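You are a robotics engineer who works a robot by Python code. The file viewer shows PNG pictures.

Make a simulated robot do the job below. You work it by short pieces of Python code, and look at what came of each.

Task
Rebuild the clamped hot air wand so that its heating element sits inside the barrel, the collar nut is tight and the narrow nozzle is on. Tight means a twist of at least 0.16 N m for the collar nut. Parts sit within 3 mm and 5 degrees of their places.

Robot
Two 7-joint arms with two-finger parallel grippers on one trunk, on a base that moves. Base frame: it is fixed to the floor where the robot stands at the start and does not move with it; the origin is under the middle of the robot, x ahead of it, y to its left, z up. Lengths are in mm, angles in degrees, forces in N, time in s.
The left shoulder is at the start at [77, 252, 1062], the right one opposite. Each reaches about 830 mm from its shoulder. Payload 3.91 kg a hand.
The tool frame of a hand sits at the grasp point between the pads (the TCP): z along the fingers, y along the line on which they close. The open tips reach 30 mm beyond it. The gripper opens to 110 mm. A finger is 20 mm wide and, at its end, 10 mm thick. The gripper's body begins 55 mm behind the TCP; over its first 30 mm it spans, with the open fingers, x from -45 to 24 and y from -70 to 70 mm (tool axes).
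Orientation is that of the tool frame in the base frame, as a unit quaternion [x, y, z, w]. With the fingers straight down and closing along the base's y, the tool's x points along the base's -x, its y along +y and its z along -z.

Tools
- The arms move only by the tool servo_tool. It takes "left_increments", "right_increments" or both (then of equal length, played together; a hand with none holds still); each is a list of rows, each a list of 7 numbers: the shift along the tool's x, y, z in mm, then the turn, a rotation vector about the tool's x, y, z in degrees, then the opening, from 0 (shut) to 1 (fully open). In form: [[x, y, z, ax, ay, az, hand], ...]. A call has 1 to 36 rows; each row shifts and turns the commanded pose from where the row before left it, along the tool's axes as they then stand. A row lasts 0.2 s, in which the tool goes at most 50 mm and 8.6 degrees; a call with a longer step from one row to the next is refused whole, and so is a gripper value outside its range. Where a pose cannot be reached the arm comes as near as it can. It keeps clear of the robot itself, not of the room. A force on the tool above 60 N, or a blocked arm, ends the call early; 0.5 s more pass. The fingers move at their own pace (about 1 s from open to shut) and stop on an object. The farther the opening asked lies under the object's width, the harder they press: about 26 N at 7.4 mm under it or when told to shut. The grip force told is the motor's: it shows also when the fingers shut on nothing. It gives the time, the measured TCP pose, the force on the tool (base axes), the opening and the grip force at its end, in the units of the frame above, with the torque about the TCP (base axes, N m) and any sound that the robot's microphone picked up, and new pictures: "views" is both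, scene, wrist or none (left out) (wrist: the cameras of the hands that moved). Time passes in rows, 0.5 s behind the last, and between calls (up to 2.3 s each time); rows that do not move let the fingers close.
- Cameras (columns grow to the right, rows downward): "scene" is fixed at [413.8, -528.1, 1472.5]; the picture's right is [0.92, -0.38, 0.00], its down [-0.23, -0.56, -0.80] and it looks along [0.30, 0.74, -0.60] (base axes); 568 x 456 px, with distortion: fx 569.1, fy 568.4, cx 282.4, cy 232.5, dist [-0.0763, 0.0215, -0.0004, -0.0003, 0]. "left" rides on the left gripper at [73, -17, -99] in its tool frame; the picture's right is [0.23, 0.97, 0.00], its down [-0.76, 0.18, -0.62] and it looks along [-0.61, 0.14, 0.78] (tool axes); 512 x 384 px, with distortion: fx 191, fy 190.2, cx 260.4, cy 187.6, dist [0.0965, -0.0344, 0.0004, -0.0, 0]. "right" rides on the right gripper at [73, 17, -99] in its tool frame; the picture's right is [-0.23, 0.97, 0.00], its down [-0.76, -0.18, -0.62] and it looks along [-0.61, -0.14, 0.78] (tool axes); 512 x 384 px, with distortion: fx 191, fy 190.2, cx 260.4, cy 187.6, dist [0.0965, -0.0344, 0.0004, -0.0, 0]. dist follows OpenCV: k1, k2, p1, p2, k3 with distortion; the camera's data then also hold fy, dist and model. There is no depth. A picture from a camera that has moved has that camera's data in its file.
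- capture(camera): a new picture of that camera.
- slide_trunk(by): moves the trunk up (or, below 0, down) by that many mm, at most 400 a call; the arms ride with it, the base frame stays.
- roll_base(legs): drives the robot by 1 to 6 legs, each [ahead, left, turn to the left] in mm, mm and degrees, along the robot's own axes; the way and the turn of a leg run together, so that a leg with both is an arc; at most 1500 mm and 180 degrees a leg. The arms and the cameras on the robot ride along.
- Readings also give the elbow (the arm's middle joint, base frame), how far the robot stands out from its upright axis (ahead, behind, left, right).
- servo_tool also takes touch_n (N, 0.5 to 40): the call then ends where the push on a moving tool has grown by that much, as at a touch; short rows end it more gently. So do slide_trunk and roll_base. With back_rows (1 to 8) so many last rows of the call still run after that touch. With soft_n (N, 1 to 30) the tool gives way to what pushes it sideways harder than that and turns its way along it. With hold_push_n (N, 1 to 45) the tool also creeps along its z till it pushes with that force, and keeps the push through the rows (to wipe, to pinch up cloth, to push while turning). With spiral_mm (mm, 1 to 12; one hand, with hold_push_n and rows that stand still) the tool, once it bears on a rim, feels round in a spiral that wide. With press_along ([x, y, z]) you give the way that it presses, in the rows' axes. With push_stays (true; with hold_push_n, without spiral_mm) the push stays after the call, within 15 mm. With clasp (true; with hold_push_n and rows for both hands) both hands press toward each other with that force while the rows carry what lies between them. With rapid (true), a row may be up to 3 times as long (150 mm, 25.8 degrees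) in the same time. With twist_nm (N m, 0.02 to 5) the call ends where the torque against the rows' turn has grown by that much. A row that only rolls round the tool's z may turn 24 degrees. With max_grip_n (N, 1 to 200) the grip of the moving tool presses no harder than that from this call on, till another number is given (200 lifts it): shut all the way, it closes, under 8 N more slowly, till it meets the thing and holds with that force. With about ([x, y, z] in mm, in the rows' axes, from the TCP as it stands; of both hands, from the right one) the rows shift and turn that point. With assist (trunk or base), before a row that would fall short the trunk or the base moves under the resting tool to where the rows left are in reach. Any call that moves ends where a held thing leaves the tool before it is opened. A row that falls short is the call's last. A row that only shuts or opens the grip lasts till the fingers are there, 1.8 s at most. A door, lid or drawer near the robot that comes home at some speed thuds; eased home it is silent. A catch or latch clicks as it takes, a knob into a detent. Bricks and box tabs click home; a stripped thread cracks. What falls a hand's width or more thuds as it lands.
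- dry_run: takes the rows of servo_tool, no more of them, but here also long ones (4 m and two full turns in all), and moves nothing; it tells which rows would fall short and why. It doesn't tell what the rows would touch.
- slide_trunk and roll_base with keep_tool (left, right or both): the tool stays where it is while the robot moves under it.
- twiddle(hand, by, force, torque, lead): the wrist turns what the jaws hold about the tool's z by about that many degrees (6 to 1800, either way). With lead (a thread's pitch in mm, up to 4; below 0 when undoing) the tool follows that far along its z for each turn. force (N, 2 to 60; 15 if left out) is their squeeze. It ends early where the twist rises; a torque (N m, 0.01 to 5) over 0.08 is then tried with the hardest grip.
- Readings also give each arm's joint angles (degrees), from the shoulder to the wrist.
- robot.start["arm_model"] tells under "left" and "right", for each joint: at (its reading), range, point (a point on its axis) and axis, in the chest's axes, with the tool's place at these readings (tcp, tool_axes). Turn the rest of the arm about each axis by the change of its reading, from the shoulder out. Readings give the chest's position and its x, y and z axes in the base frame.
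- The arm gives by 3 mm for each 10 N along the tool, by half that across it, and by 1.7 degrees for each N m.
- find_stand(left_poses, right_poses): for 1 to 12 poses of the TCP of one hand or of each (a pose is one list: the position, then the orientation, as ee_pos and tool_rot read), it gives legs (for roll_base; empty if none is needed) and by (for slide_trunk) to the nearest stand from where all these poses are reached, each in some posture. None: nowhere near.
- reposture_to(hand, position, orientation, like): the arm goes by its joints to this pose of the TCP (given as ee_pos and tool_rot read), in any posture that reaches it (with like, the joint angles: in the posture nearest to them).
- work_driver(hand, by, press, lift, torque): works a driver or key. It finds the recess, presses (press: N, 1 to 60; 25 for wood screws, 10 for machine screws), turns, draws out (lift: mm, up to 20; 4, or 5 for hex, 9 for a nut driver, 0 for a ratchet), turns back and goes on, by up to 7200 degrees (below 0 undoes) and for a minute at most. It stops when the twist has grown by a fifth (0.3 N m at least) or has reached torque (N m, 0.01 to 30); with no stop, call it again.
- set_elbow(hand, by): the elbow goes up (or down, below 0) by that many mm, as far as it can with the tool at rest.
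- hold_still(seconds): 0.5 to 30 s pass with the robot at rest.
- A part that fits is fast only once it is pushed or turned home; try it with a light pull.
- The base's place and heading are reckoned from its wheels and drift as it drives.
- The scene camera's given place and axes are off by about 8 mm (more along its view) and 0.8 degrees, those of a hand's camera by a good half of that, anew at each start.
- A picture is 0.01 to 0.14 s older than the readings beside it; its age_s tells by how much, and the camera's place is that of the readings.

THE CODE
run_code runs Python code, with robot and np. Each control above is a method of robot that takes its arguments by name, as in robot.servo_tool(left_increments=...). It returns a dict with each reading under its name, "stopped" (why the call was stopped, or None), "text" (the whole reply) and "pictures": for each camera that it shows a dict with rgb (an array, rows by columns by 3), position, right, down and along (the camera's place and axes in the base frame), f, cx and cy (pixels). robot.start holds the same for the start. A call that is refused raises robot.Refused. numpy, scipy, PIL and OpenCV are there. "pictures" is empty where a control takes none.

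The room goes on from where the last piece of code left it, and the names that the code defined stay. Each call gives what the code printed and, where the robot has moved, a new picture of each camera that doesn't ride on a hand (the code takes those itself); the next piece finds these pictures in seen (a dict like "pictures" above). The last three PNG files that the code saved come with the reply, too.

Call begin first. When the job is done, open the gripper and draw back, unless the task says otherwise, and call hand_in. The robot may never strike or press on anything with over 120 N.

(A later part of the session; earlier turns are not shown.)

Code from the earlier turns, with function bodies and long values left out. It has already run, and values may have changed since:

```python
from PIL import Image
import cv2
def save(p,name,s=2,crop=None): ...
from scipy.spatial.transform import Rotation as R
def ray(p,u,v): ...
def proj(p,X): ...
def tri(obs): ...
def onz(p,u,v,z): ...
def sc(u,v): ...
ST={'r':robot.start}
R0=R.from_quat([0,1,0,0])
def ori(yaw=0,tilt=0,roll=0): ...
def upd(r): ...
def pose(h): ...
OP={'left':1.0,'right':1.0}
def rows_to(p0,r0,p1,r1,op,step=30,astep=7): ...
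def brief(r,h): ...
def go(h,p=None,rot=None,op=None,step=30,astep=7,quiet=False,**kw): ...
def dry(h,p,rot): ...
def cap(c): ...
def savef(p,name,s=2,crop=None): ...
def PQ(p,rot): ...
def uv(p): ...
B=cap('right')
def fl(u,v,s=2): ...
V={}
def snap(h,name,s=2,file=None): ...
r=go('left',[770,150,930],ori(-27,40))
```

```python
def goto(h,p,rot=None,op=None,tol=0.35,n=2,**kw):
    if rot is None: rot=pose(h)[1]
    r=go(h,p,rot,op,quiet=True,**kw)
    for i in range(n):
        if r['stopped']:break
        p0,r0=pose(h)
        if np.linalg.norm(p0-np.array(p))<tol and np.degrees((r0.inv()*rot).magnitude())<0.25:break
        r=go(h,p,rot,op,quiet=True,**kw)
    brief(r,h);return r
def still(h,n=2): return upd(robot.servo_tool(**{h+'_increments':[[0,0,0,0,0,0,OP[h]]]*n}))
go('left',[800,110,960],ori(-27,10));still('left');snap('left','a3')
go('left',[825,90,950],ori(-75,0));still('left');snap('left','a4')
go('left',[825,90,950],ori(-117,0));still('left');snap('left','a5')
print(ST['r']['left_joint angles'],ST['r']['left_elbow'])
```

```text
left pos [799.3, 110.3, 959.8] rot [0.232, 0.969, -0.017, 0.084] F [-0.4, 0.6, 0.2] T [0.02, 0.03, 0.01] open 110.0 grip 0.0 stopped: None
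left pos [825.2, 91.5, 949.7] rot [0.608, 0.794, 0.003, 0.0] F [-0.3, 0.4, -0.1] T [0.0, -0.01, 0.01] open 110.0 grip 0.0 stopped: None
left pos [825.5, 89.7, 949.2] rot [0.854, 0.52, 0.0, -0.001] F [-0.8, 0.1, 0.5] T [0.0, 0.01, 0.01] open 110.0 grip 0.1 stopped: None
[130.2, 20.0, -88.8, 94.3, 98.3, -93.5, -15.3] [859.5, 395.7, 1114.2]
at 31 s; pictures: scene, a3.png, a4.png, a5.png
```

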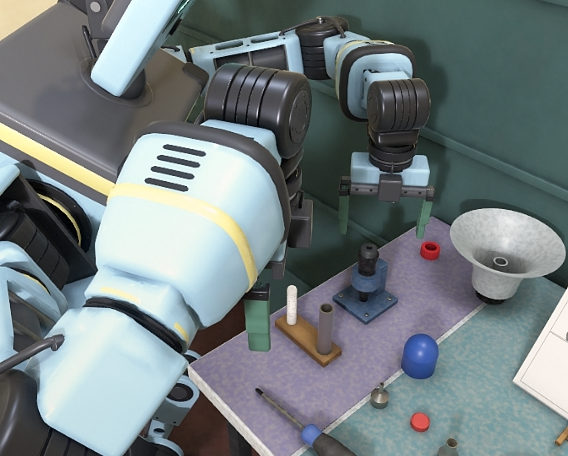

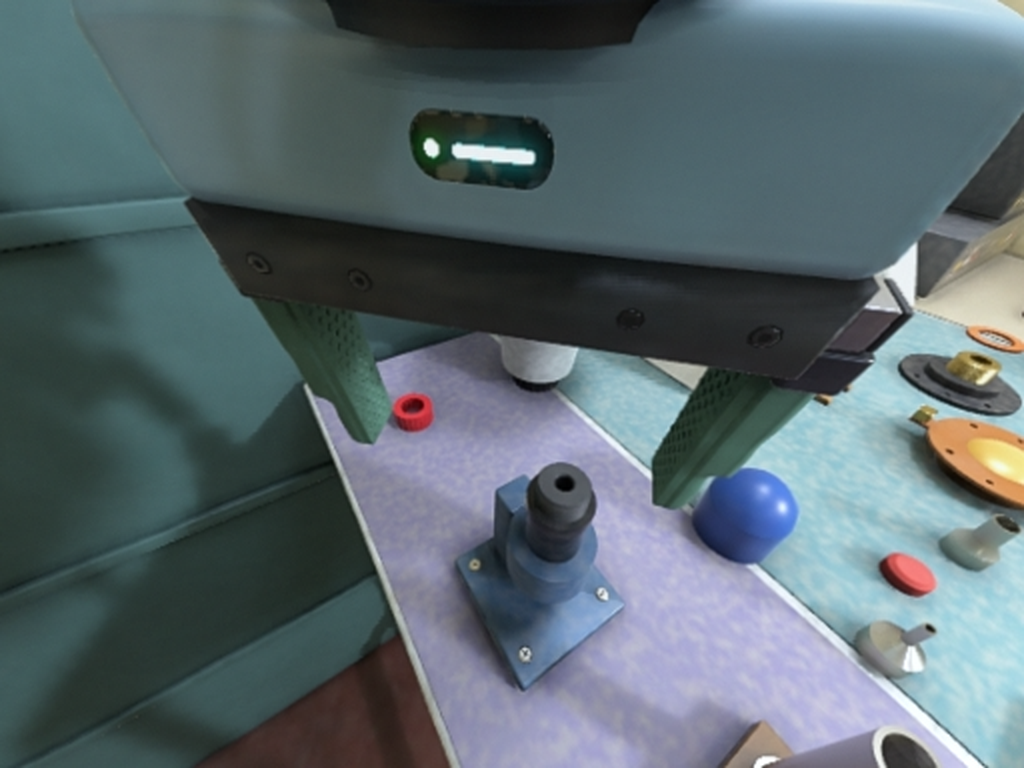

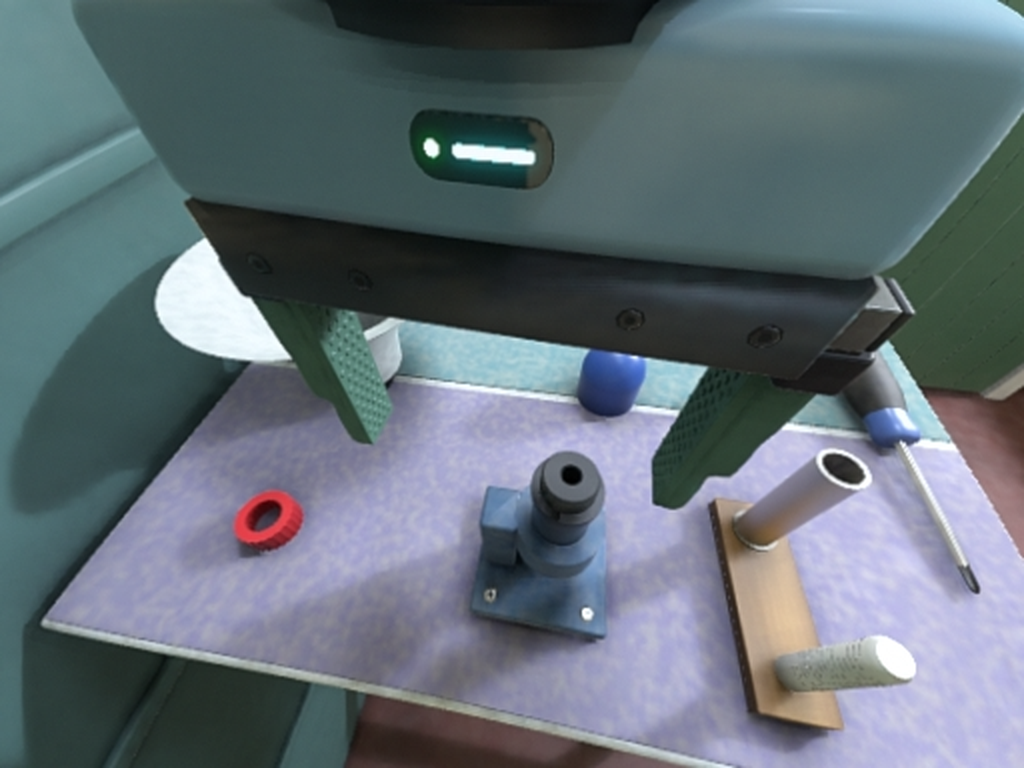

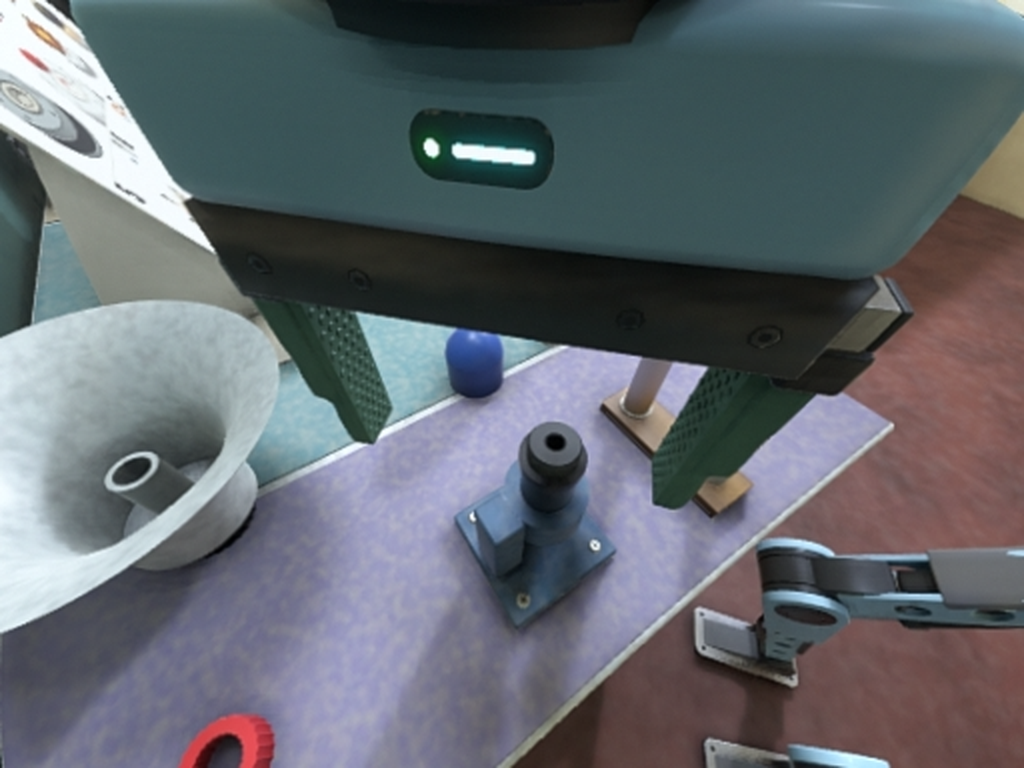

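```python
go('left',[825,90,960],ori(-170,0));still('left');snap('left','a6')
go('left',[825,90,960],ori(-225,0));still('left');snap('left','a7')
go('left',[825,90,960],ori(-120,0))
go('left',[720,70,950],ori(-120,0));still('left');snap('left','a8')
print(ST['r']['left_joint angles'],ST['r']['left_elbow'])
```

```text
left pos [825.5, 89.9, 961.0] rot [0.996, 0.088, -0.001, 0.001] F [1.0, 0.7, 0.7] T [0.01, 0.01, -0.02] open 110.0 grip 0.1 stopped: None
left pos [823.3, 90.6, 961.0] rot [0.923, -0.385, 0.002, 0.0] F [0.0, -1.0, -0.2] T [-0.01, 0.0, -0.01] open 110.0 grip 0.0 stopped: None
left pos [826.1, 90.1, 958.9] rot [0.866, 0.5, -0.001, 0.0] F [0.3, 0.4, -1.0] T [-0.01, 0.0, -0.04] open 110.0 grip 0.0 stopped: None
left pos [721.1, 69.9, 952.1] rot [0.866, 0.5, 0.0, 0.001] F [-0.3, -0.1, -0.5] T [-0.01, 0.01, -0.03] open 110.0 grip 0.0 stopped: None
[134.1, 11.9, -88.6, 103.4, 102.1, -91.0, -1.1] [846.3, 352.4, 1129.7]
at 41 s; pictures: scene, a6.png, a7.png, a8.png
```

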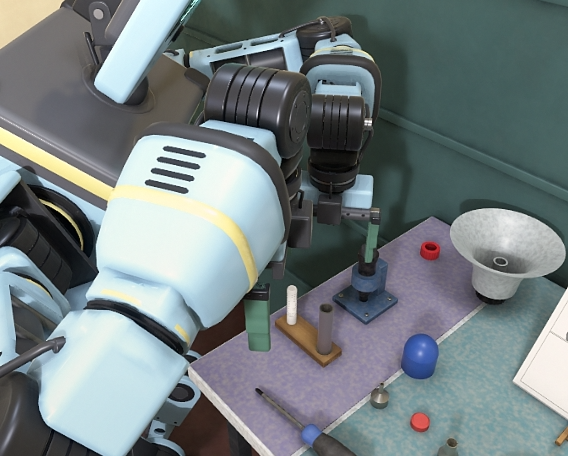

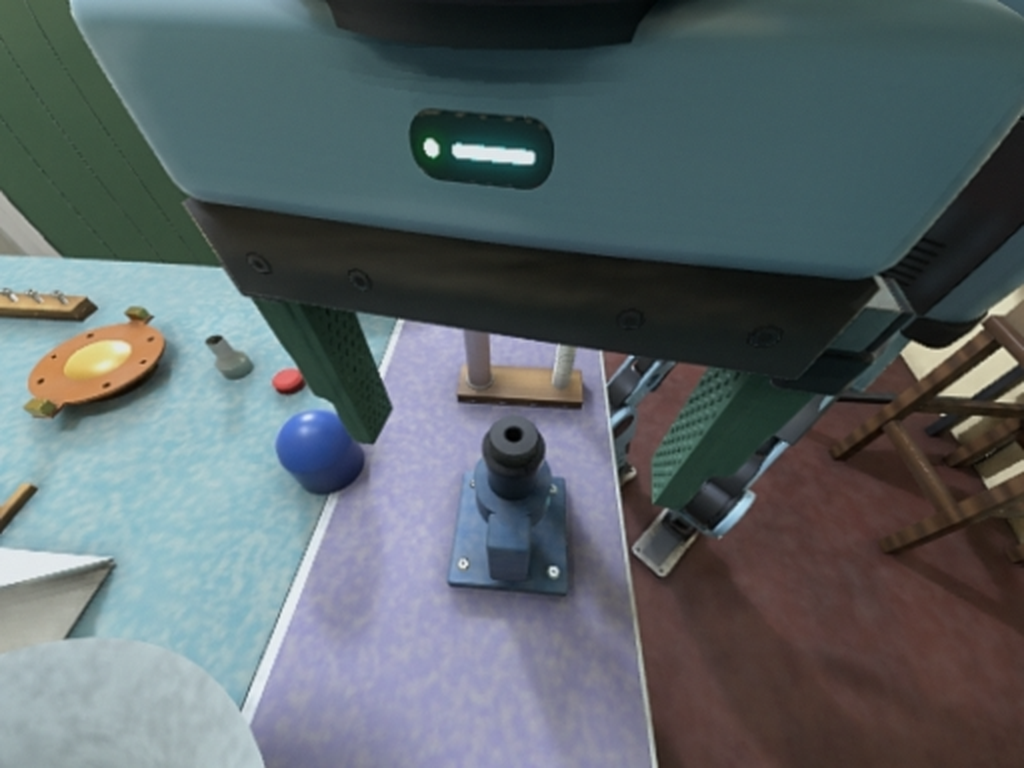

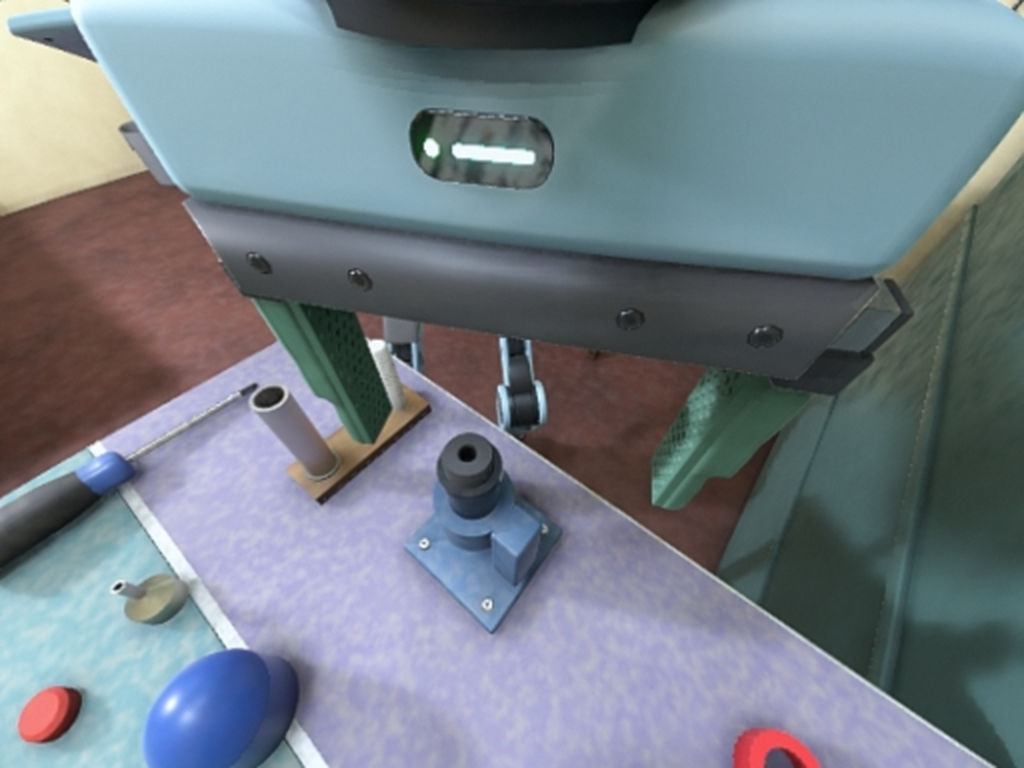

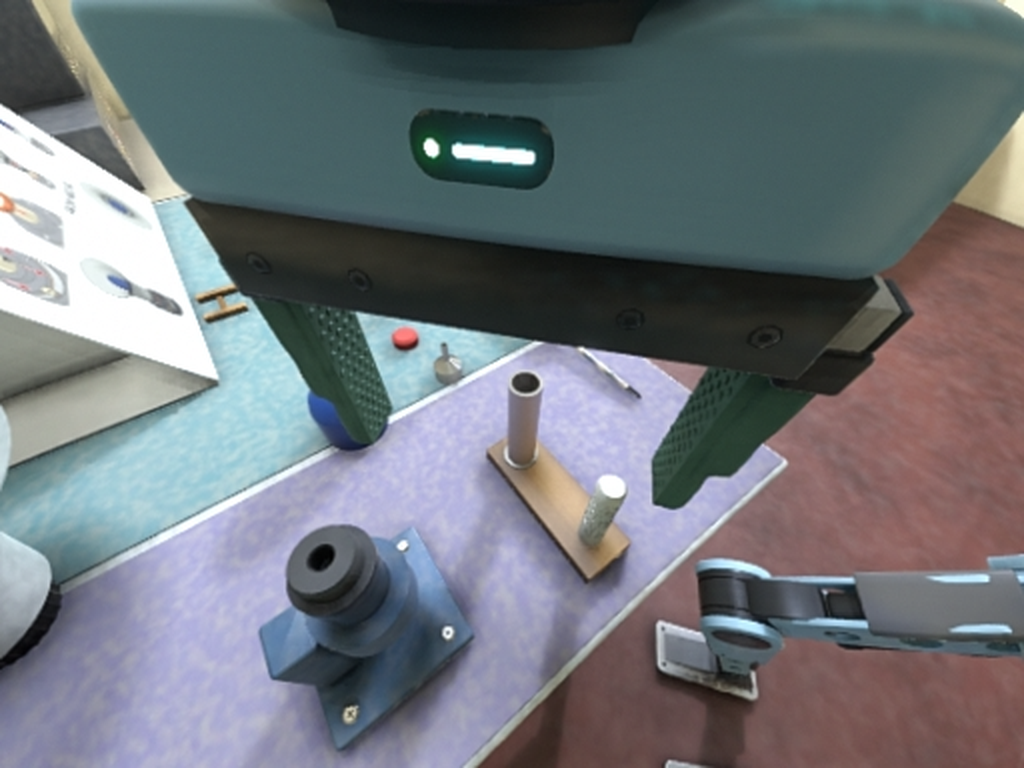

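```python
from scipy.optimize import least_squares
def unf(u,v,s): return (511-((u+0.5)/s-0.5),383-((v+0.5)/s-0.5))
raw={'a1':(2.5,dict(hole=(690,661),sC=(597,707),sB=(742,739),sA=(653,809))),
'a2':(2.5,dict(hole=(771,574),sC=(618,780),sB=(809,832),sA=(709,904))),
'a3':(2,dict(hole=(565,483),sC=(475,565),sB=(602,595),sA=(525,654),noz=(930,629))),
'a4':(2,dict(hole=(571,474),sC=(490,595),sA=(587,613),el=(895,659),ba=(843,469))),
'a5':(2,dict(hole=(555,441),sC=(523,600),sA=(595,546))),
'a6':(2,dict(hole=(513,433),sD=(463,564),sC=(553,571))),
'a7':(2,dict(hole=(466,453),sB=(424,544),sD=(487,605),ba=(269,398),noz=(118,588))),
'a8':(2,dict(hole=(321,557),sB=(404,546),sA=(448,632),sC=(350,714),ba=(526,382),el=(612,487)))}
OBS=[]
for vn,(s,d) in raw.items():
    for pn,(u,v) in d.items(): OBS.append([vn,pn,*unf(u,v,s)])
def refine_dark(p,u,v,rad):
    g=cv2.cvtColor(p['rgb'],cv2.COLOR_RGB2GRAY).astype(np.float32)
    k=8;n=int(rad*2)+1
    w=cv2.getRectSubPix(g,(n,n),(u,v));w=cv2.resize(w,None,fx=k,fy=k,interpolation=cv2.INTER_CUBIC)
    c=w.shape[0]//2
    ring=np.median(np.r_[w[0],w[-1],w[:,0],w[:,-1]]);th=(ring+w[c-12:c+12,c-12:c+12].min())/2
    nl,lab=cv2.connectedComponents((w<th).astype(np.uint8))
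    ys,xs=np.nonzero(lab==lab[c,c])
    return u+(xs.mean()-(n*k-1)/2)/k,v+(ys.mean()-(n*k-1)/2)/k,np.sqrt(len(xs)/np.pi)/k
for o in OBS:
    if o[1]=='hole' and o[0]!='a2':
        q=refine_dark(V[o[0]],o[2],o[3],9 if o[0]=='a8' else 7);print(o,np.round(q,2));o[2],o[3]=q[:2]
def corr(p,c):
    # c: 3 shift, 3 rotation(deg) in camera axes
    M=np.array([p['right'],p['down'],p['along']]).T
    q=dict(p);q['position']=np.array(p['position'])+M@c[:3]
    M2=M@R.from_rotvec(np.radians(c[3:6])).as_matrix()
    q['right'],q['down'],q['along']=M2.T
    return q
def BA(OBS,prior=(4,0.5)):
    names=sorted({o[1] for o in OBS})
    X0=[tri([(V[o[0]],o[2],o[3]) for o in OBS if o[1]==n])[0] for n in names]
    def f(x):
        c=x[:6];X=dict(zip(names,x[6:].reshape(-1,3)))
        res=[(proj(corr(V[o[0]],c),X[o[1]])[0]-o[2:4])/0.5 for o in OBS]
        return np.r_[np.concatenate(res),c[:3]/prior[0],c[3:]/prior[1]]
    s=least_squares(f,np.r_[np.zeros(6),np.concatenate(X0)],loss='soft_l1')
    print('cal',s.x[:6].round(2),'sd',np.sqrt(np.diag(np.linalg.inv(s.jac.T@s.jac)))[:9].round(2))
    X=dict(zip(names,s.x[6:].reshape(-1,3)))
    for n in names:print(n,X[n].round(1))
    rr=s.fun[:-6].reshape(-1,2)*0.5
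    print('rms',np.sqrt((rr**2).mean()).round(2),[(o[0],o[1],r.round(1).tolist()) for o,r in zip(OBS,rr) if np.abs(r).max()>0.6])
    return s.x[:6],X
CL,X=BA(OBS)
```

```text
['a1', 'hole', 235.3, 118.89999999999998] [235.18 118.71   4.55]
['a3', 'hole', 228.75, 141.75] [228.95 141.61   4.33]
['a4', 'hole', 225.75, 146.25] [225.68 145.88   5.05]
['a5', 'hole', 233.75, 162.75] [233.75 162.26   4.66]
['a6', 'hole', 254.75, 166.75] [254.65 166.16   4.13]
['a7', 'hole', 278.25, 156.75] [277.92 156.59   4.24]
['a8', 'hole', 350.75, 104.75] [350.75 104.57   6.45]
cal [  2.56   3.9  -10.5   -0.15   0.17   0.41] sd [0.49 1.03 0.82 0.18 0.12 0.13 0.68 0.79 1.38]
ba [688.2   2.8 880. ]
el [665.7  76.3 869.5]
hole [799.8  80.6 904.2]
noz [ 724.8 -109.4  820.1]
sA [767.8 101.9 793.5]
sB [787.   45.  792.6]
sC [822.6 120.5 793.8]
sD [842.5  62.7 796.2]
rms 0.33 [('a2', 'sA', [-0.6, 0.1]), ('a6', 'hole', [-0.4, -0.9]), ('a6', 'sC', [-0.9, -1.1]), ('a8', 'sB', [0.6, 0.2])]
at 41 s; pictures: none, as the robot has not moved
```

```python
from PIL import ImageDraw
def overlay(p,curves,name,s=4,crop=None,flip=True):
    a=p['rgb'];H,W=a.shape[:2]
    if flip:a=a[::-1,::-1]
    if crop is None:crop=(0,0,W,H)
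    im=Image.fromarray(np.ascontiguousarray(a[crop[1]:crop[3],crop[0]:crop[2]]));im=im.resize((int(im.width*s),int(im.height*s)),Image.BICUBIC)
    d=ImageDraw.Draw(im)
    for c in curves:
        pts,col=c[0],c[1];pp=c[2] if len(c)>2 else p
        q=proj(pp,pts)
        if flip:q=np.array([W-1,H-1])-q
        q=(q-np.array(crop[:2])+0.5)*s-0.5
        if len(q)==1:d.ellipse([q[0,0]-2,q[0,1]-2,q[0,0]+2,q[0,1]+2],outline=col)
        else:d.line([tuple(x) for x in q],fill=col,width=1)
    if name:im.save(name)
    return im
def circ(c,r,rot=None,n=48):
    t=np.linspace(0,2*np.pi,n+1);P_=np.c_[r*np.cos(t),r*np.sin(t),0*t]
    if rot is not None:P_=rot.apply(P_)
    return np.array(c)+P_
p=V['a3'];pc=corr(p,CL);t,ro=p['ee']
cur=[]
for sg in(1,-1):
    tip=np.array([[10,55*sg,30],[-10,55*sg,30],[-10,65*sg,30],[10,65*sg,30],[10,55*sg,30],[10,55*sg,-30]])
    cur+=[(t+ro.apply(tip),'red',pc),(t+ro.apply(tip),'yellow',p)]
cur+=[(circ(X['hole'],4),'red',pc),(circ(X['hole'],13),'red',pc)]
overlay(pc,cur,'o.png',5,(120,140,400,300))
print(ro.inv().apply(pc['position']-t))
```

```text
[  78.27488806  -16.15835836 -108.85648962]
at 41 s; pictures: o.png
```

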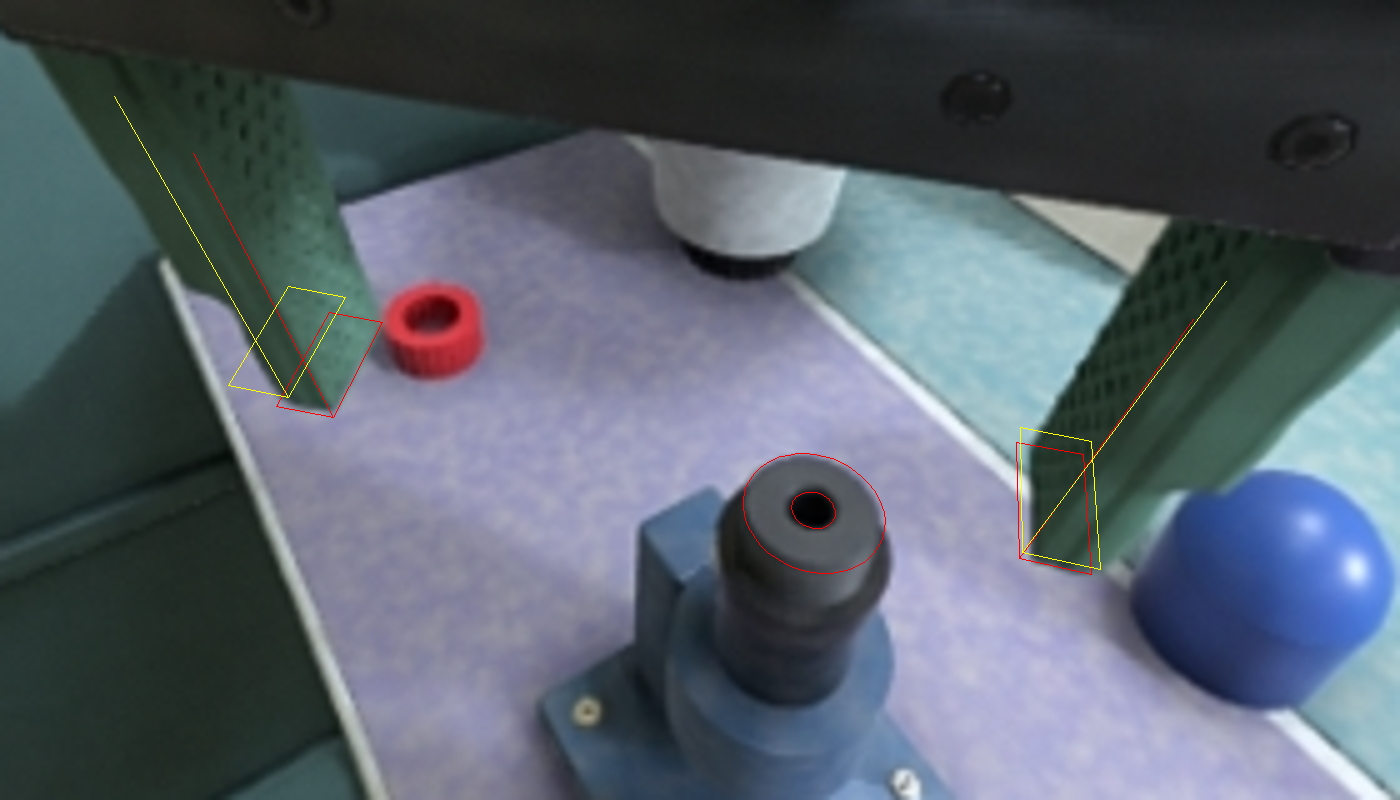

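```python
def snapc(h,name,s=2,crop=None):
    p=cap(h);p=dict(p);p['ee']=pose(h);V[name]=p
    savef(p,name+'.png',s,None if crop is None else (512-crop[2],384-crop[3],512-crop[0],384-crop[1]));return p
go('left',[666,76,925],ori(-162,0));still('left');snapc('left','b1',4,(130,160,410,384))
go('left',[666,76,925],ori(-72,0));still('left');snapc('left','b2',4,(130,160,410,384))
go('left',[680,30,930],ori(-20,0));still('left');snapc('left','b3',4,(130,160,410,384))
print(ST['r']['left_joint angles'],ST['r']['left_elbow'],ST['r']['right_ee_pos'])
```

```text
left pos [664.8, 77.4, 922.5] rot [0.988, 0.156, 0.001, 0.002] F [0.1, -0.1, -0.7] T [0.04, 0.05, 0.01] open 110.0 grip 0.1 stopped: None
left pos [663.8, 75.2, 925.4] rot [0.588, 0.809, 0.001, 0.001] F [-0.5, -0.3, -0.4] T [0.03, 0.0, -0.01] open 110.0 grip 0.2 stopped: None
left pos [680.6, 28.3, 928.4] rot [0.174, 0.985, 0.004, -0.001] F [0.2, 0.6, 0.2] T [-0.01, -0.02, -0.02] open 110.0 grip 0.0 stopped: None
[137.6, 2.4, -94.4, 98.5, 104.7, -84.5, 101.8] [818.4, 303.7, 1144.8] [555.7, -117.6, 1078.7]
at 49 s; pictures: scene, b1.png, b2.png, b3.png
```

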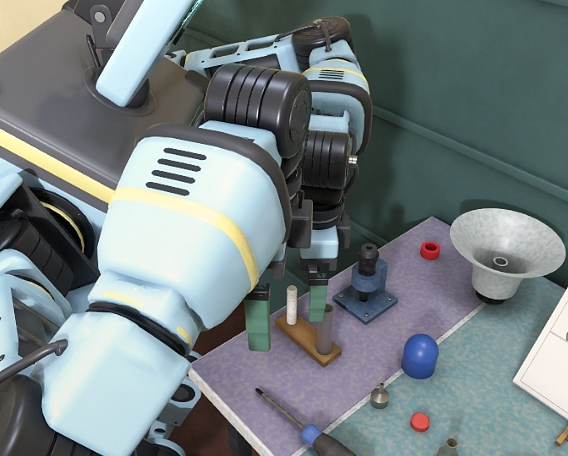

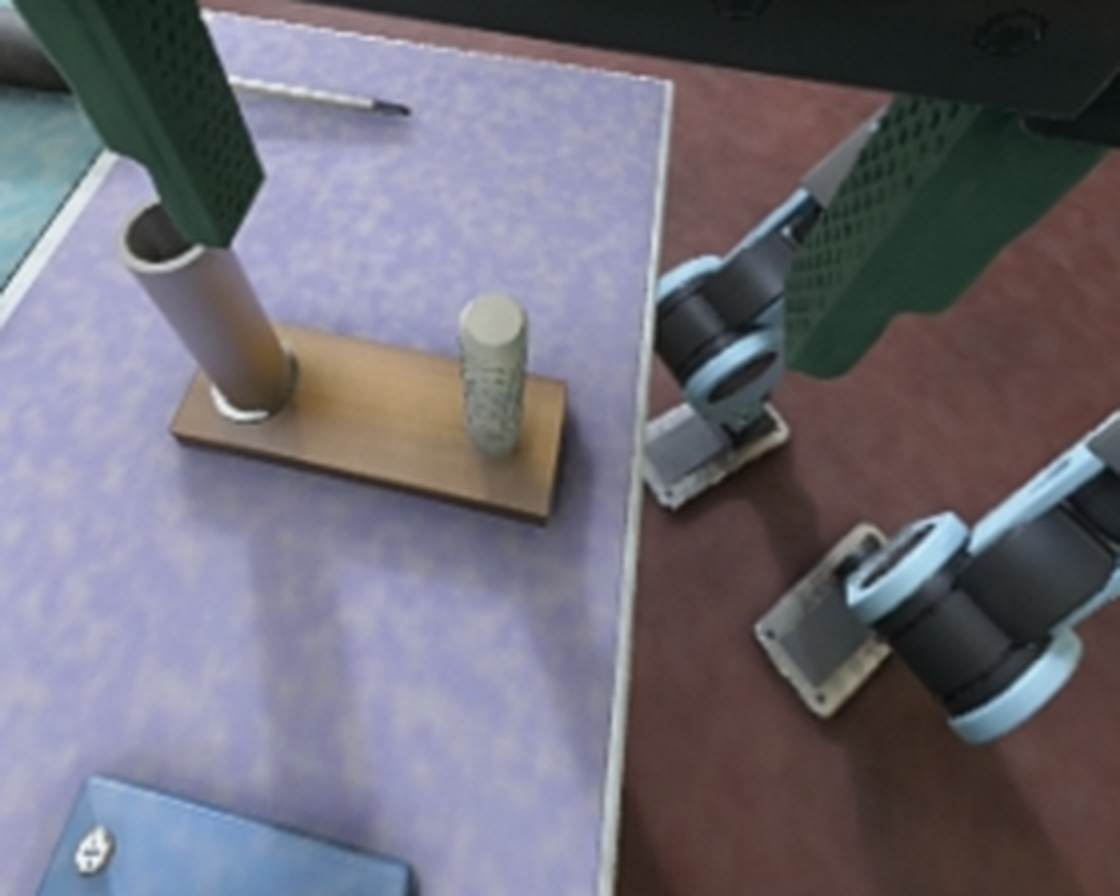

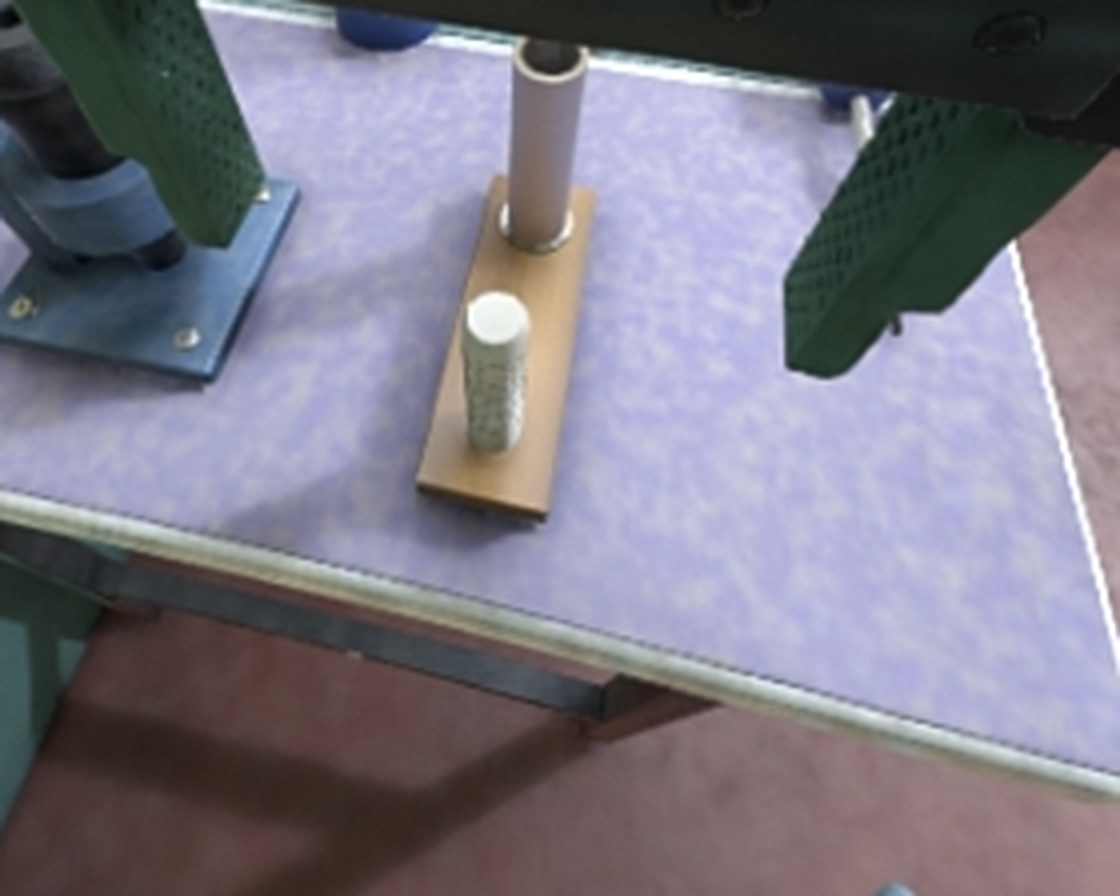

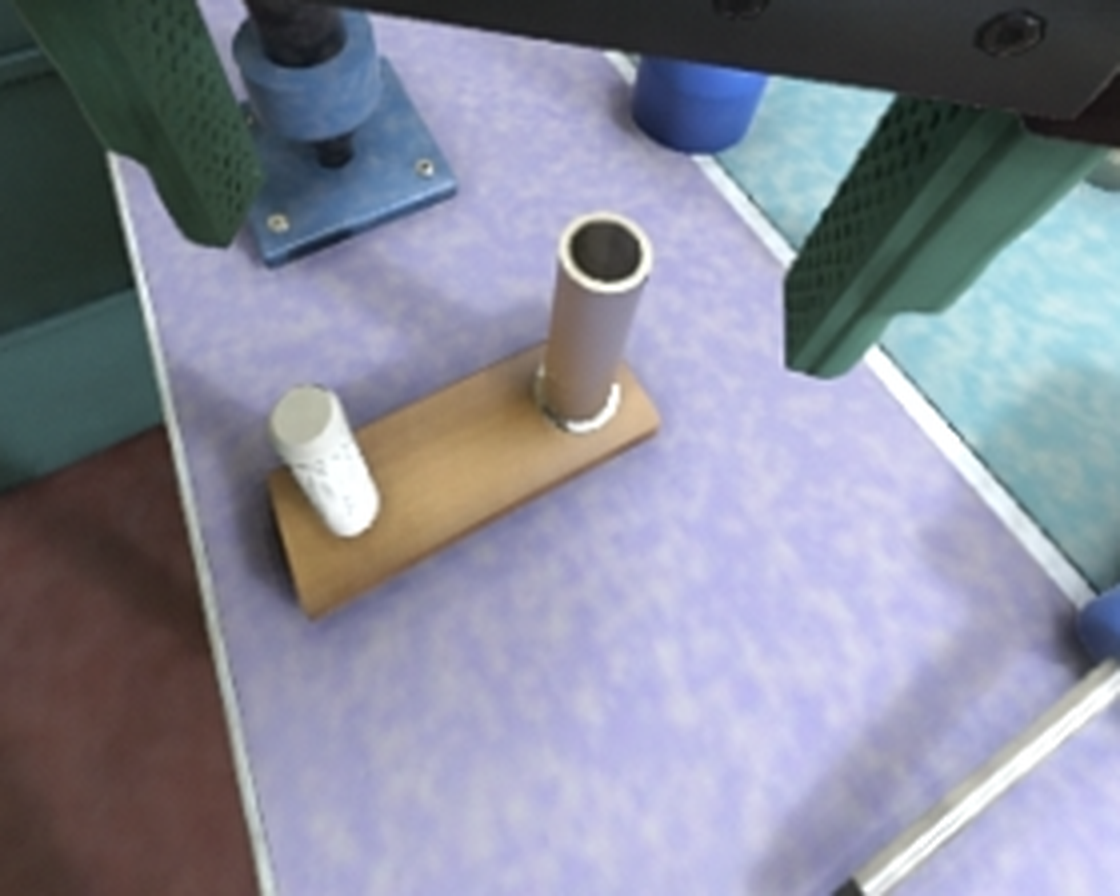

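```python
def unc(u,v,s=4,o=(130,160)): return (511-(o[0]+(u+0.5)/s-0.5),383-(o[1]+(v+0.5)/s-0.5))
raw2={'b1':dict(el=(494,320),sA=(94,851),r1=(171,431),r2=(547,513),r3=(567,381)),
'b2':dict(el=(498,317),ba=(551,56),sA=(187,339),sC=(22,307),r1=(496,175),r2=(417,484),r3=(548,513),r4=(596,191)),
'b3':dict(el=(303,416),ba=(605,252),sA=(277,222),sB=(424,168),r2=(269,481),r3=(309,616),r4=(660,424))}
OBS2=OBS+[[vn,pn,*unc(u,v)] for vn,d in raw2.items() for pn,(u,v) in d.items()]
CL,X=BA(OBS2)
def C(n): return corr(V[n],CL)
def tile(ims,name):
    W=sum(i.width for i in ims);H=max(i.height for i in ims);o=Image.new('RGB',(W,H));x=0
    for i in ims:o.paste(i,(x,0));x+=i.width
    o.save(name)
def around(p,X_,w=40,h=40,flip=True):
    q=proj(p,X_)[0];H,W=p['rgb'].shape[:2]
    if flip:q=np.array([W-1,H-1])-q
    return (int(max(0,q[0]-w)),int(max(0,q[1]-h)),int(min(W,q[0]+w)),int(min(H,q[1]+h)))
zr=np.mean([X[k][2] for k in('r1','r2','r3','r4')]);print(zr)
e=X['el'];b=X['ba']
cur=[(circ(e,6),'red'),(circ(e-[0,0,3],7),'red'),(circ([e[0],e[1],zr],7),'red'),(circ(b,10.5),'red'),(circ(b,8),'red'),(circ([b[0],b[1],zr],13),'red'),(circ([b[0],b[1],zr+2],10.5),'red')]
tile([overlay(C(n),cur,None,7,around(C(n),e-[0,0,35],28,36)) for n in('b1','b2','b3')],'o.png')
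tile([overlay(C(n),cur,None,7,around(C(n),b-[0,0,35],28,40)) for n in('b1','b2','b3')],'o2.png')
```

```text
cal [  2.46   3.57 -10.92  -0.24   0.34   0.11] sd [0.49 0.98 0.59 0.19 0.11 0.09 0.43 0.4  0.99]
ba [689.2   2.5 881. ]
el [664.7  74.7 868.3]
hole [800.   80.7 904.1]
noz [ 725.9 -110.2  820.1]
r1 [713.2  -8.4 794.1]
r2 [675.7  99.6 793.1]
r3 [639.6  86.9 793.7]
r4 [677.1 -21.6 793.7]
sA [767.7 101.6 793.5]
sB [787.2  44.9 793.1]
sC [822.5 120.7 793.8]
sD [842.7  62.7 796. ]
rms 6.47 [('a6', 'hole', [-0.7, -1.0]), ('a6', 'sC', [-1.0, -1.2]), ('a7', 'hole', [-0.2, 0.6]), ('a7', 'sB', [-0.2, 0.7]), ('a8', 'hole', [-0.1, 1.1]), ('a8', 'sB', [0.7, 0.7]), ('a8', 'sC', [-0.3, 0.8]), ('a8', 'el', [0.0, 0.9]), ('b1', 'el', [0.7, -0.4]), ('b1', 'sA', [-64.1, -21.7]), ('b2', 'el', [0.6, -0.1]), ('b2', 'r2', [-0.7, 0.5]), ('b2', 'r3', [-0.2, 0.6]), ('b3', 'el', [0.3, -1.0]), ('b3', 'ba', [0.0, -1.5]), ('b3', 'sA', [-0.4, -0.7]), ('b3', 'r3', [1.0, -0.5])]
793.6514436258452
at 49 s; pictures: o.png, o2.png
```

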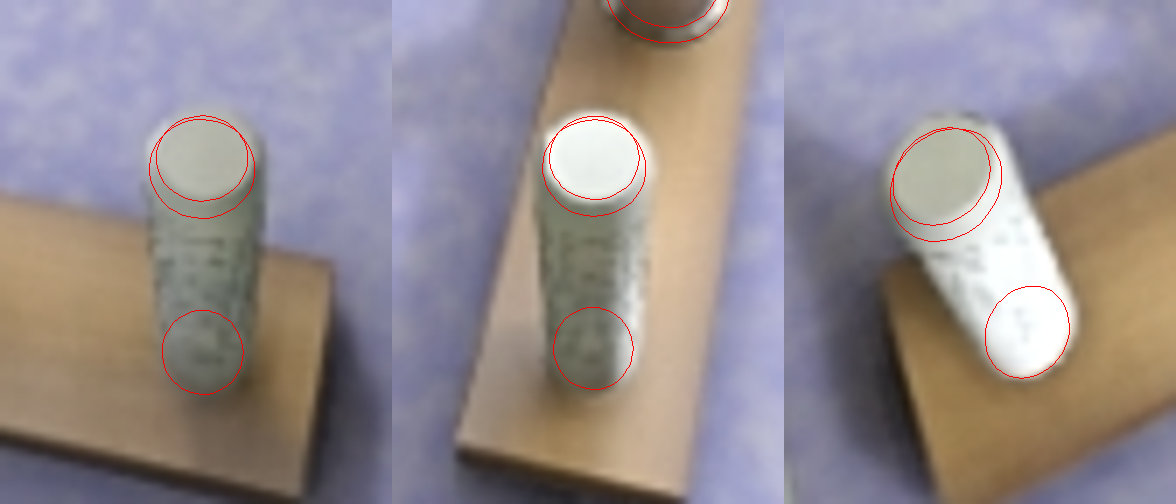

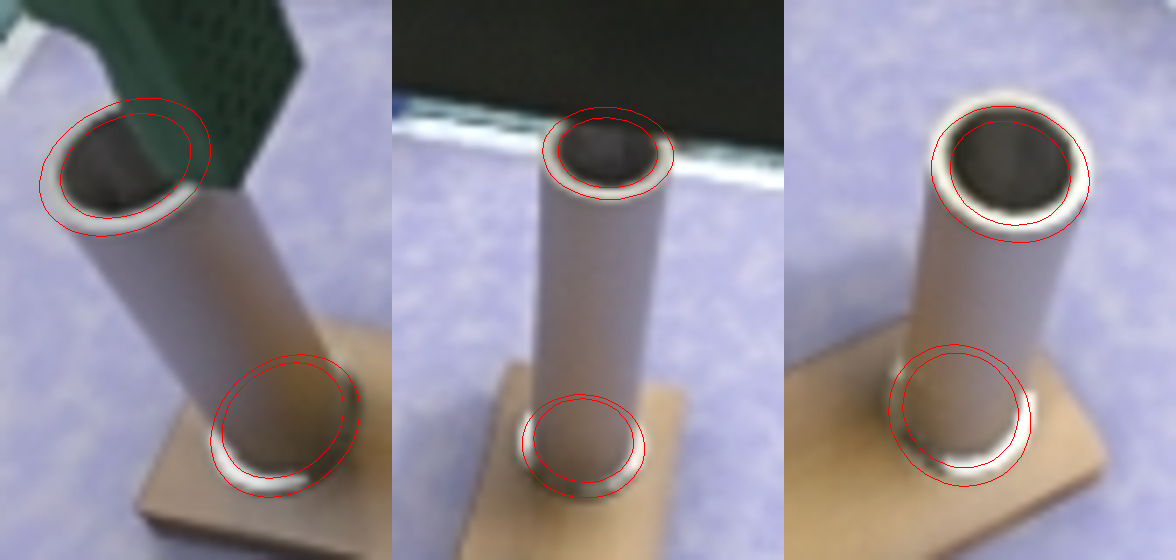

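```python
for o in OBS2:
    if o[0]=='b1' and o[1]=='sA':o[1]='sB'
CL,X=BA(OBS2)
go('right',[470,-230,1000],ori(-27,0))
e=X['el']
goto('left',[e[0],e[1],925],ori(-40,0),op=0.42)
still('left',4)
goto('left',[e[0],e[1],860],ori(-40,0),step=12,touch_n=5)
snapc('left','c1',4,(130,160,410,384))
t,ro=pose('left')
cur=[(circ(e,6),'red'),(circ(e-[0,0,3],8),'red'),(circ([e[0],e[1],zr],8),'red'),(circ([t[0],t[1],e[2]],6),'cyan')]
overlay(C('c1'),cur,'o.png',7,around(C('c1'),e-[0,0,35],60,60))
```

```text
cal [  2.62   3.95 -10.82  -0.13   0.3    0.14] sd [0.48 0.91 0.6  0.17 0.1  0.08 0.43 0.4  1.  ]
ba [689.2   2.6 880.9]
el [664.7  74.8 868.4]
hole [800.1  80.7 904.1]
noz [ 725.6 -110.4  819.8]
r1 [713.2  -8.6 793.6]
r2 [675.7  99.6 792.9]
r3 [639.6  86.9 793.4]
r4 [677.1 -21.6 793.3]
sA [767.7 102.  793.4]
sB [786.8  44.9 793.1]
sC [822.6 120.8 793.6]
sD [842.7  62.6 795.4]
rms 0.45 [('a6', 'hole', [-0.7, -1.0]), ('a6', 'sC', [-1.1, -1.1]), ('a7', 'sB', [-0.1, 1.1]), ('a8', 'hole', [-0.2, 0.8]), ('a8', 'sB', [0.3, 0.9]), ('a8', 'sC', [-0.5, 0.8]), ('a8', 'el', [-0.1, 1.0]), ('b1', 'sB', [0.1, -1.0]), ('b2', 'el', [0.7, -0.1]), ('b2', 'r2', [-0.7, 0.5]), ('b2', 'r3', [-0.2, 0.6]), ('b3', 'el', [0.3, -1.0]), ('b3', 'ba', [0.0, -1.5]), ('b3', 'sA', [-0.1, -0.6]), ('b3', 'r3', [0.9, -0.5])]
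right pos [472.3, -229.6, 998.6] rot [0.235, 0.972, 0.002, 0.001] F [-0.6, -0.8, 0.0] T [0.02, 0.02, 0.0] open 109.9 grip 0.2 stopped: None
left pos [665.0, 76.3, 925.1] rot [0.342, 0.94, 0.0, 0.002] F [-0.4, 0.2, 0.3] T [0.01, 0.03, 0.0] open 45.8 grip 0.1 stopped: None
left pos [664.4, 73.1, 859.5] rot [0.341, 0.94, 0.001, 0.0] F [-0.4, 0.1, -0.7] T [0.03, -0.03, -0.01] open 45.8 grip 0.1 stopped: None
at 58 s; pictures: scene, c1.png, o.png
```

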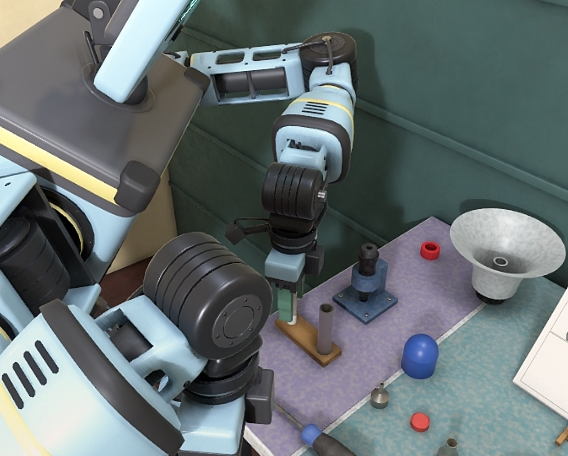

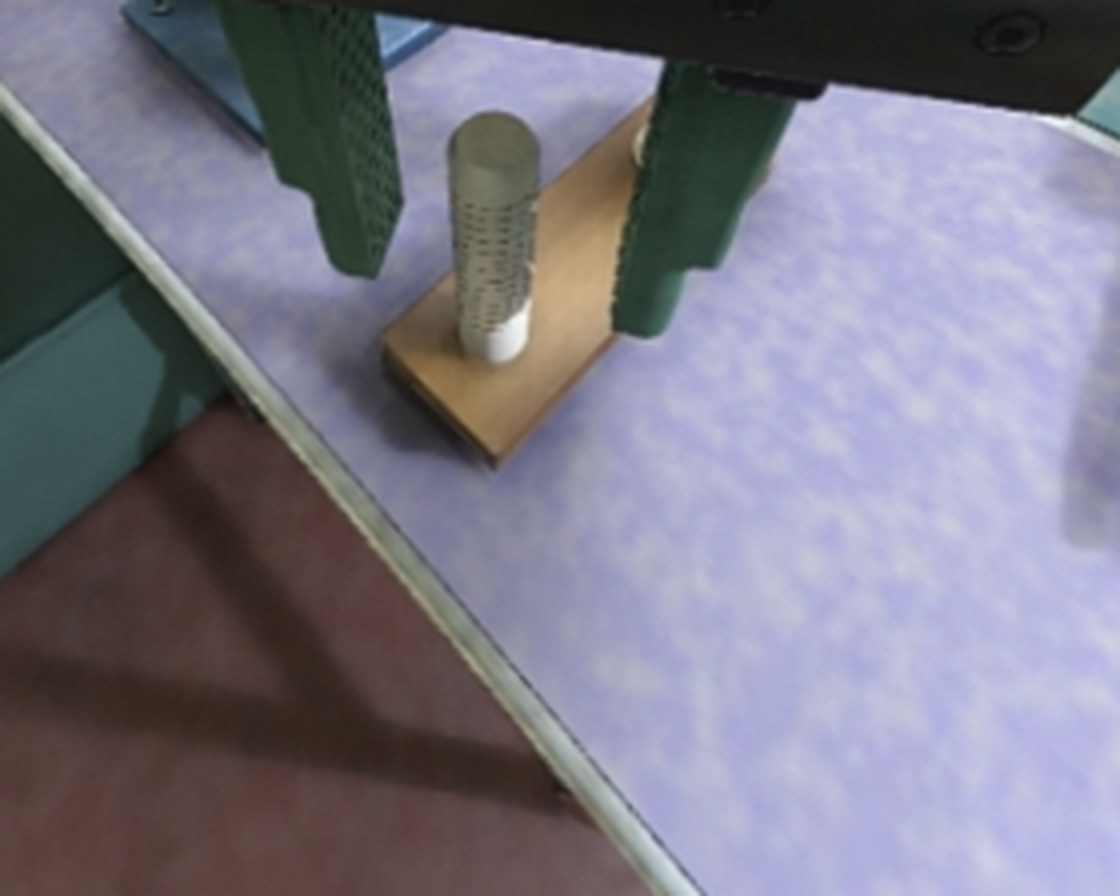

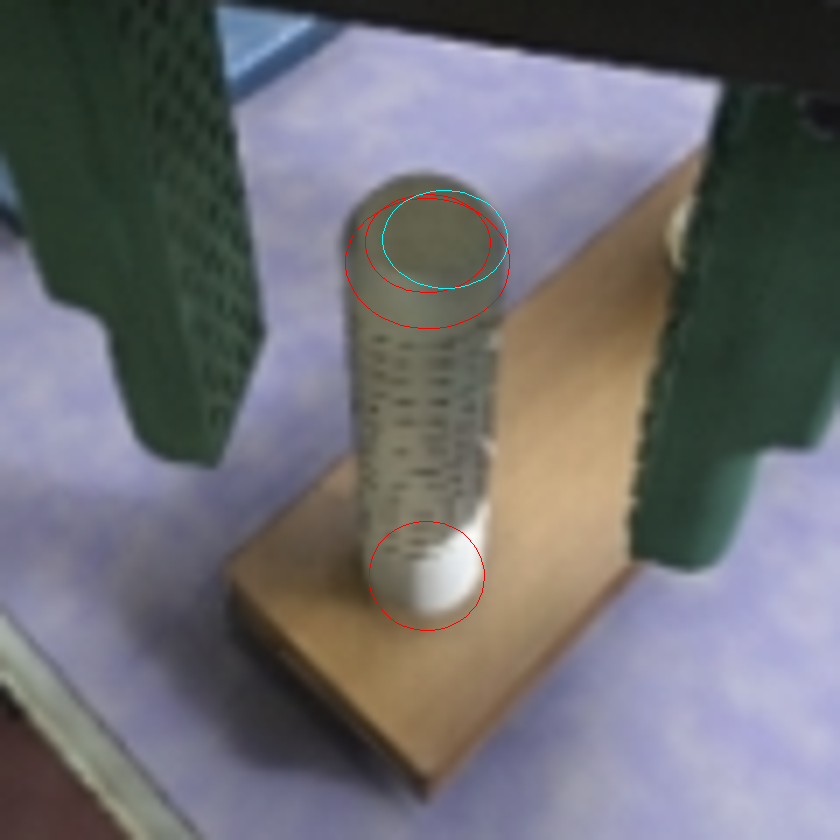

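```python
def inc(h,rows,**kw):
    return upd(robot.servo_tool(**{h+'_increments':[[*map(float,r),OP[h]] for r in rows]},**kw))
def topc(p):
    return p
out=[]
for i in range(4):
    for dz in(-4,4):
        inc('left',[[0,0,dz,0,0,0],[0]*6,[0]*6])
        t,ro=pose('left');p=cap('left')
        print(dz,t,np.degrees((ori(-40).inv()*ro).as_rotvec()).round(2),ST['r']['chest position'],p['position'],ro.inv().apply(p['position']-t).round(1))
        if dz>0:out.append(p)
g=[cv2.cvtColor(p['rgb'],cv2.COLOR_RGB2GRAY).astype(np.float32)[20:120,200:330] for p in [V['c1']]+out]
for a in g[1:]:print(cv2.phaseCorrelate(g[0],a))
```

```text
-4 [665.3  74.1 862.1] [-0.25 -0.03 -0.12] [406.9, 248.6, 1072.9] [597.8 109.4 961.5] [ 74.4 -15.7 -99.5]
4 [665.4  75.1 857.4] [-0.25 -0.03 -0.12] [406.9, 248.7, 1072.9] [596.4 107.5 955.4] [ 73.7 -18.9 -98.1]
-4 [664.6  75.4 861.3] [-0.25 -0.03 -0.12] [407.0, 248.6, 1072.9] [596.8 108.6 960.6] [ 73.3 -17.6 -99.4]
4 [665.7  74.5 857.6] [-0.15 -0.07 -0.12] [406.9, 248.7, 1072.9] [595.8 108.8 956.9] [ 75.5 -18.2 -99.4]
-4 [664.   75.4 861.1] [-0.25 -0.03 -0.12] [407.0, 248.6, 1072.9] [595.4 109.  961.4] [  74.1  -17.8 -100.4]
4 [663.5  73.6 858.9] [-0.25 -0.03 -0.12] [406.9, 248.7, 1072.9] [595.8 107.2 956.5] [ 73.4 -17.2 -97.7]
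-4 [665.2  74.9 862.5] [-0.25 -0.03 -0.12] [406.9, 248.6, 1072.9] [597.  107.5 960.1] [ 73.2 -18.3 -97.7]
4 [664.9  74.8 857.9] [-0.25 -0.03 -0.12] [406.9, 248.7, 1072.9] [596.7 108.7 957.7] [ 74.  -17.3 -99.9]
((-0.593811192781672, -0.028268479573746674), 0.9474166892722801)
((-0.5410182111502451, 0.06382026409398378), 0.9325781306514034)
((0.15373760545350024, 0.377632597205519), 0.8664739063404224)
((-0.6206903776883763, -0.02485901327081308), 0.9158766261913158)
at 64 s; pictures: scene
```

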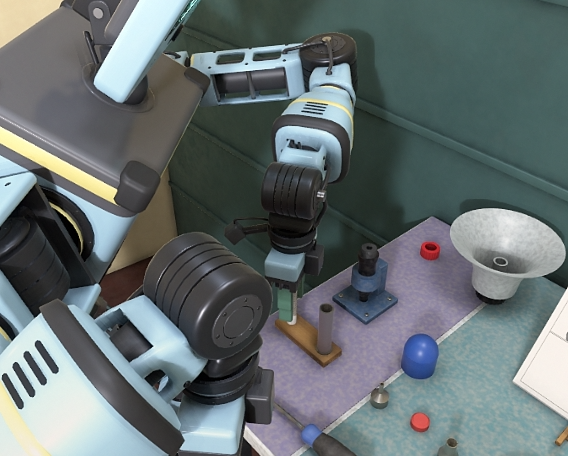

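```python
MOUNT={'left':np.array([73,-17,-99.]),'right':np.array([73,17,-99.])}
EST={}
def meas(h,n=3,d=0.6):
    ts=[]
    for i in range(n):
        for dz in(-d,d):
            inc(h,[[0,0,dz,0,0,0],[0]*6])
            t,ro=pose(h);p=cap(h)
            off=ro.apply([0,0,d]) if dz<0 else 0
            ts+=[t+off,p['position']-ro.apply(MOUNT[h])+off]
    t=np.mean(ts,0);EST[h]=(t,ro)
    print('meas',t.round(2),'sd',np.std(ts,0).round(2),'yaw/tilt',(ro*R0.inv()).as_euler('zyx',degrees=True).round(2))
    return t,ro
def shot(h,name):
    p=dict(cap(h));t,ro=EST[h];p['position']=t+ro.apply(MOUNT[h]);p['ee']=(t.copy(),ro);V[name]=p;return corr(p,CL) if h=='left' else p
def mv(h,p=None,rot=None,op=None,step=30,astep=7,quiet=False,settle=2,**kw):
    p0,r0=EST[h]
    if p is None:p=p0
    if rot is None:rot=r0
    if op is not None:OP[h]=op
    rows=rows_to(p0,r0,p,rot,OP[h],step,astep)+[[0,0,0,0,0,0,OP[h]]]*settle
    for i in range(0,len(rows),36):
        r=upd(robot.servo_tool(**{h+'_increments':rows[i:i+36]},**kw))
        if r['stopped']:break
    EST[h]=pose(h) if r['stopped'] else (np.array(p,float),rot)
    if not quiet or r['stopped']:brief(r,h)
    return r
t,ro=meas('left')
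pc=shot('left','c2')
cur=[(circ(e,6),'red'),(circ(e-[0,0,3],8),'red'),(circ([e[0],e[1],zr],8),'red'),(circ([t[0],t[1],e[2]],6),'cyan')]
for sg in(1,-1):
    w=22.9
    cur+=[(t+ro.apply(np.array([[10,w*sg,30],[-10,w*sg,30],[-10,(w+10)*sg,30],[10,(w+10)*sg,30],[10,w*sg,30],[10,w*sg,-30]])),'yellow')]
overlay(pc,cur,'o.png',8,around(pc,e-[0,0,35],60,60))
```

```text
meas [664.73  75.19 857.82] sd [0.63 0.4  0.54] yaw/tilt [-39.88  -0.19   0.18]
at 67 s; pictures: scene, o.png
```

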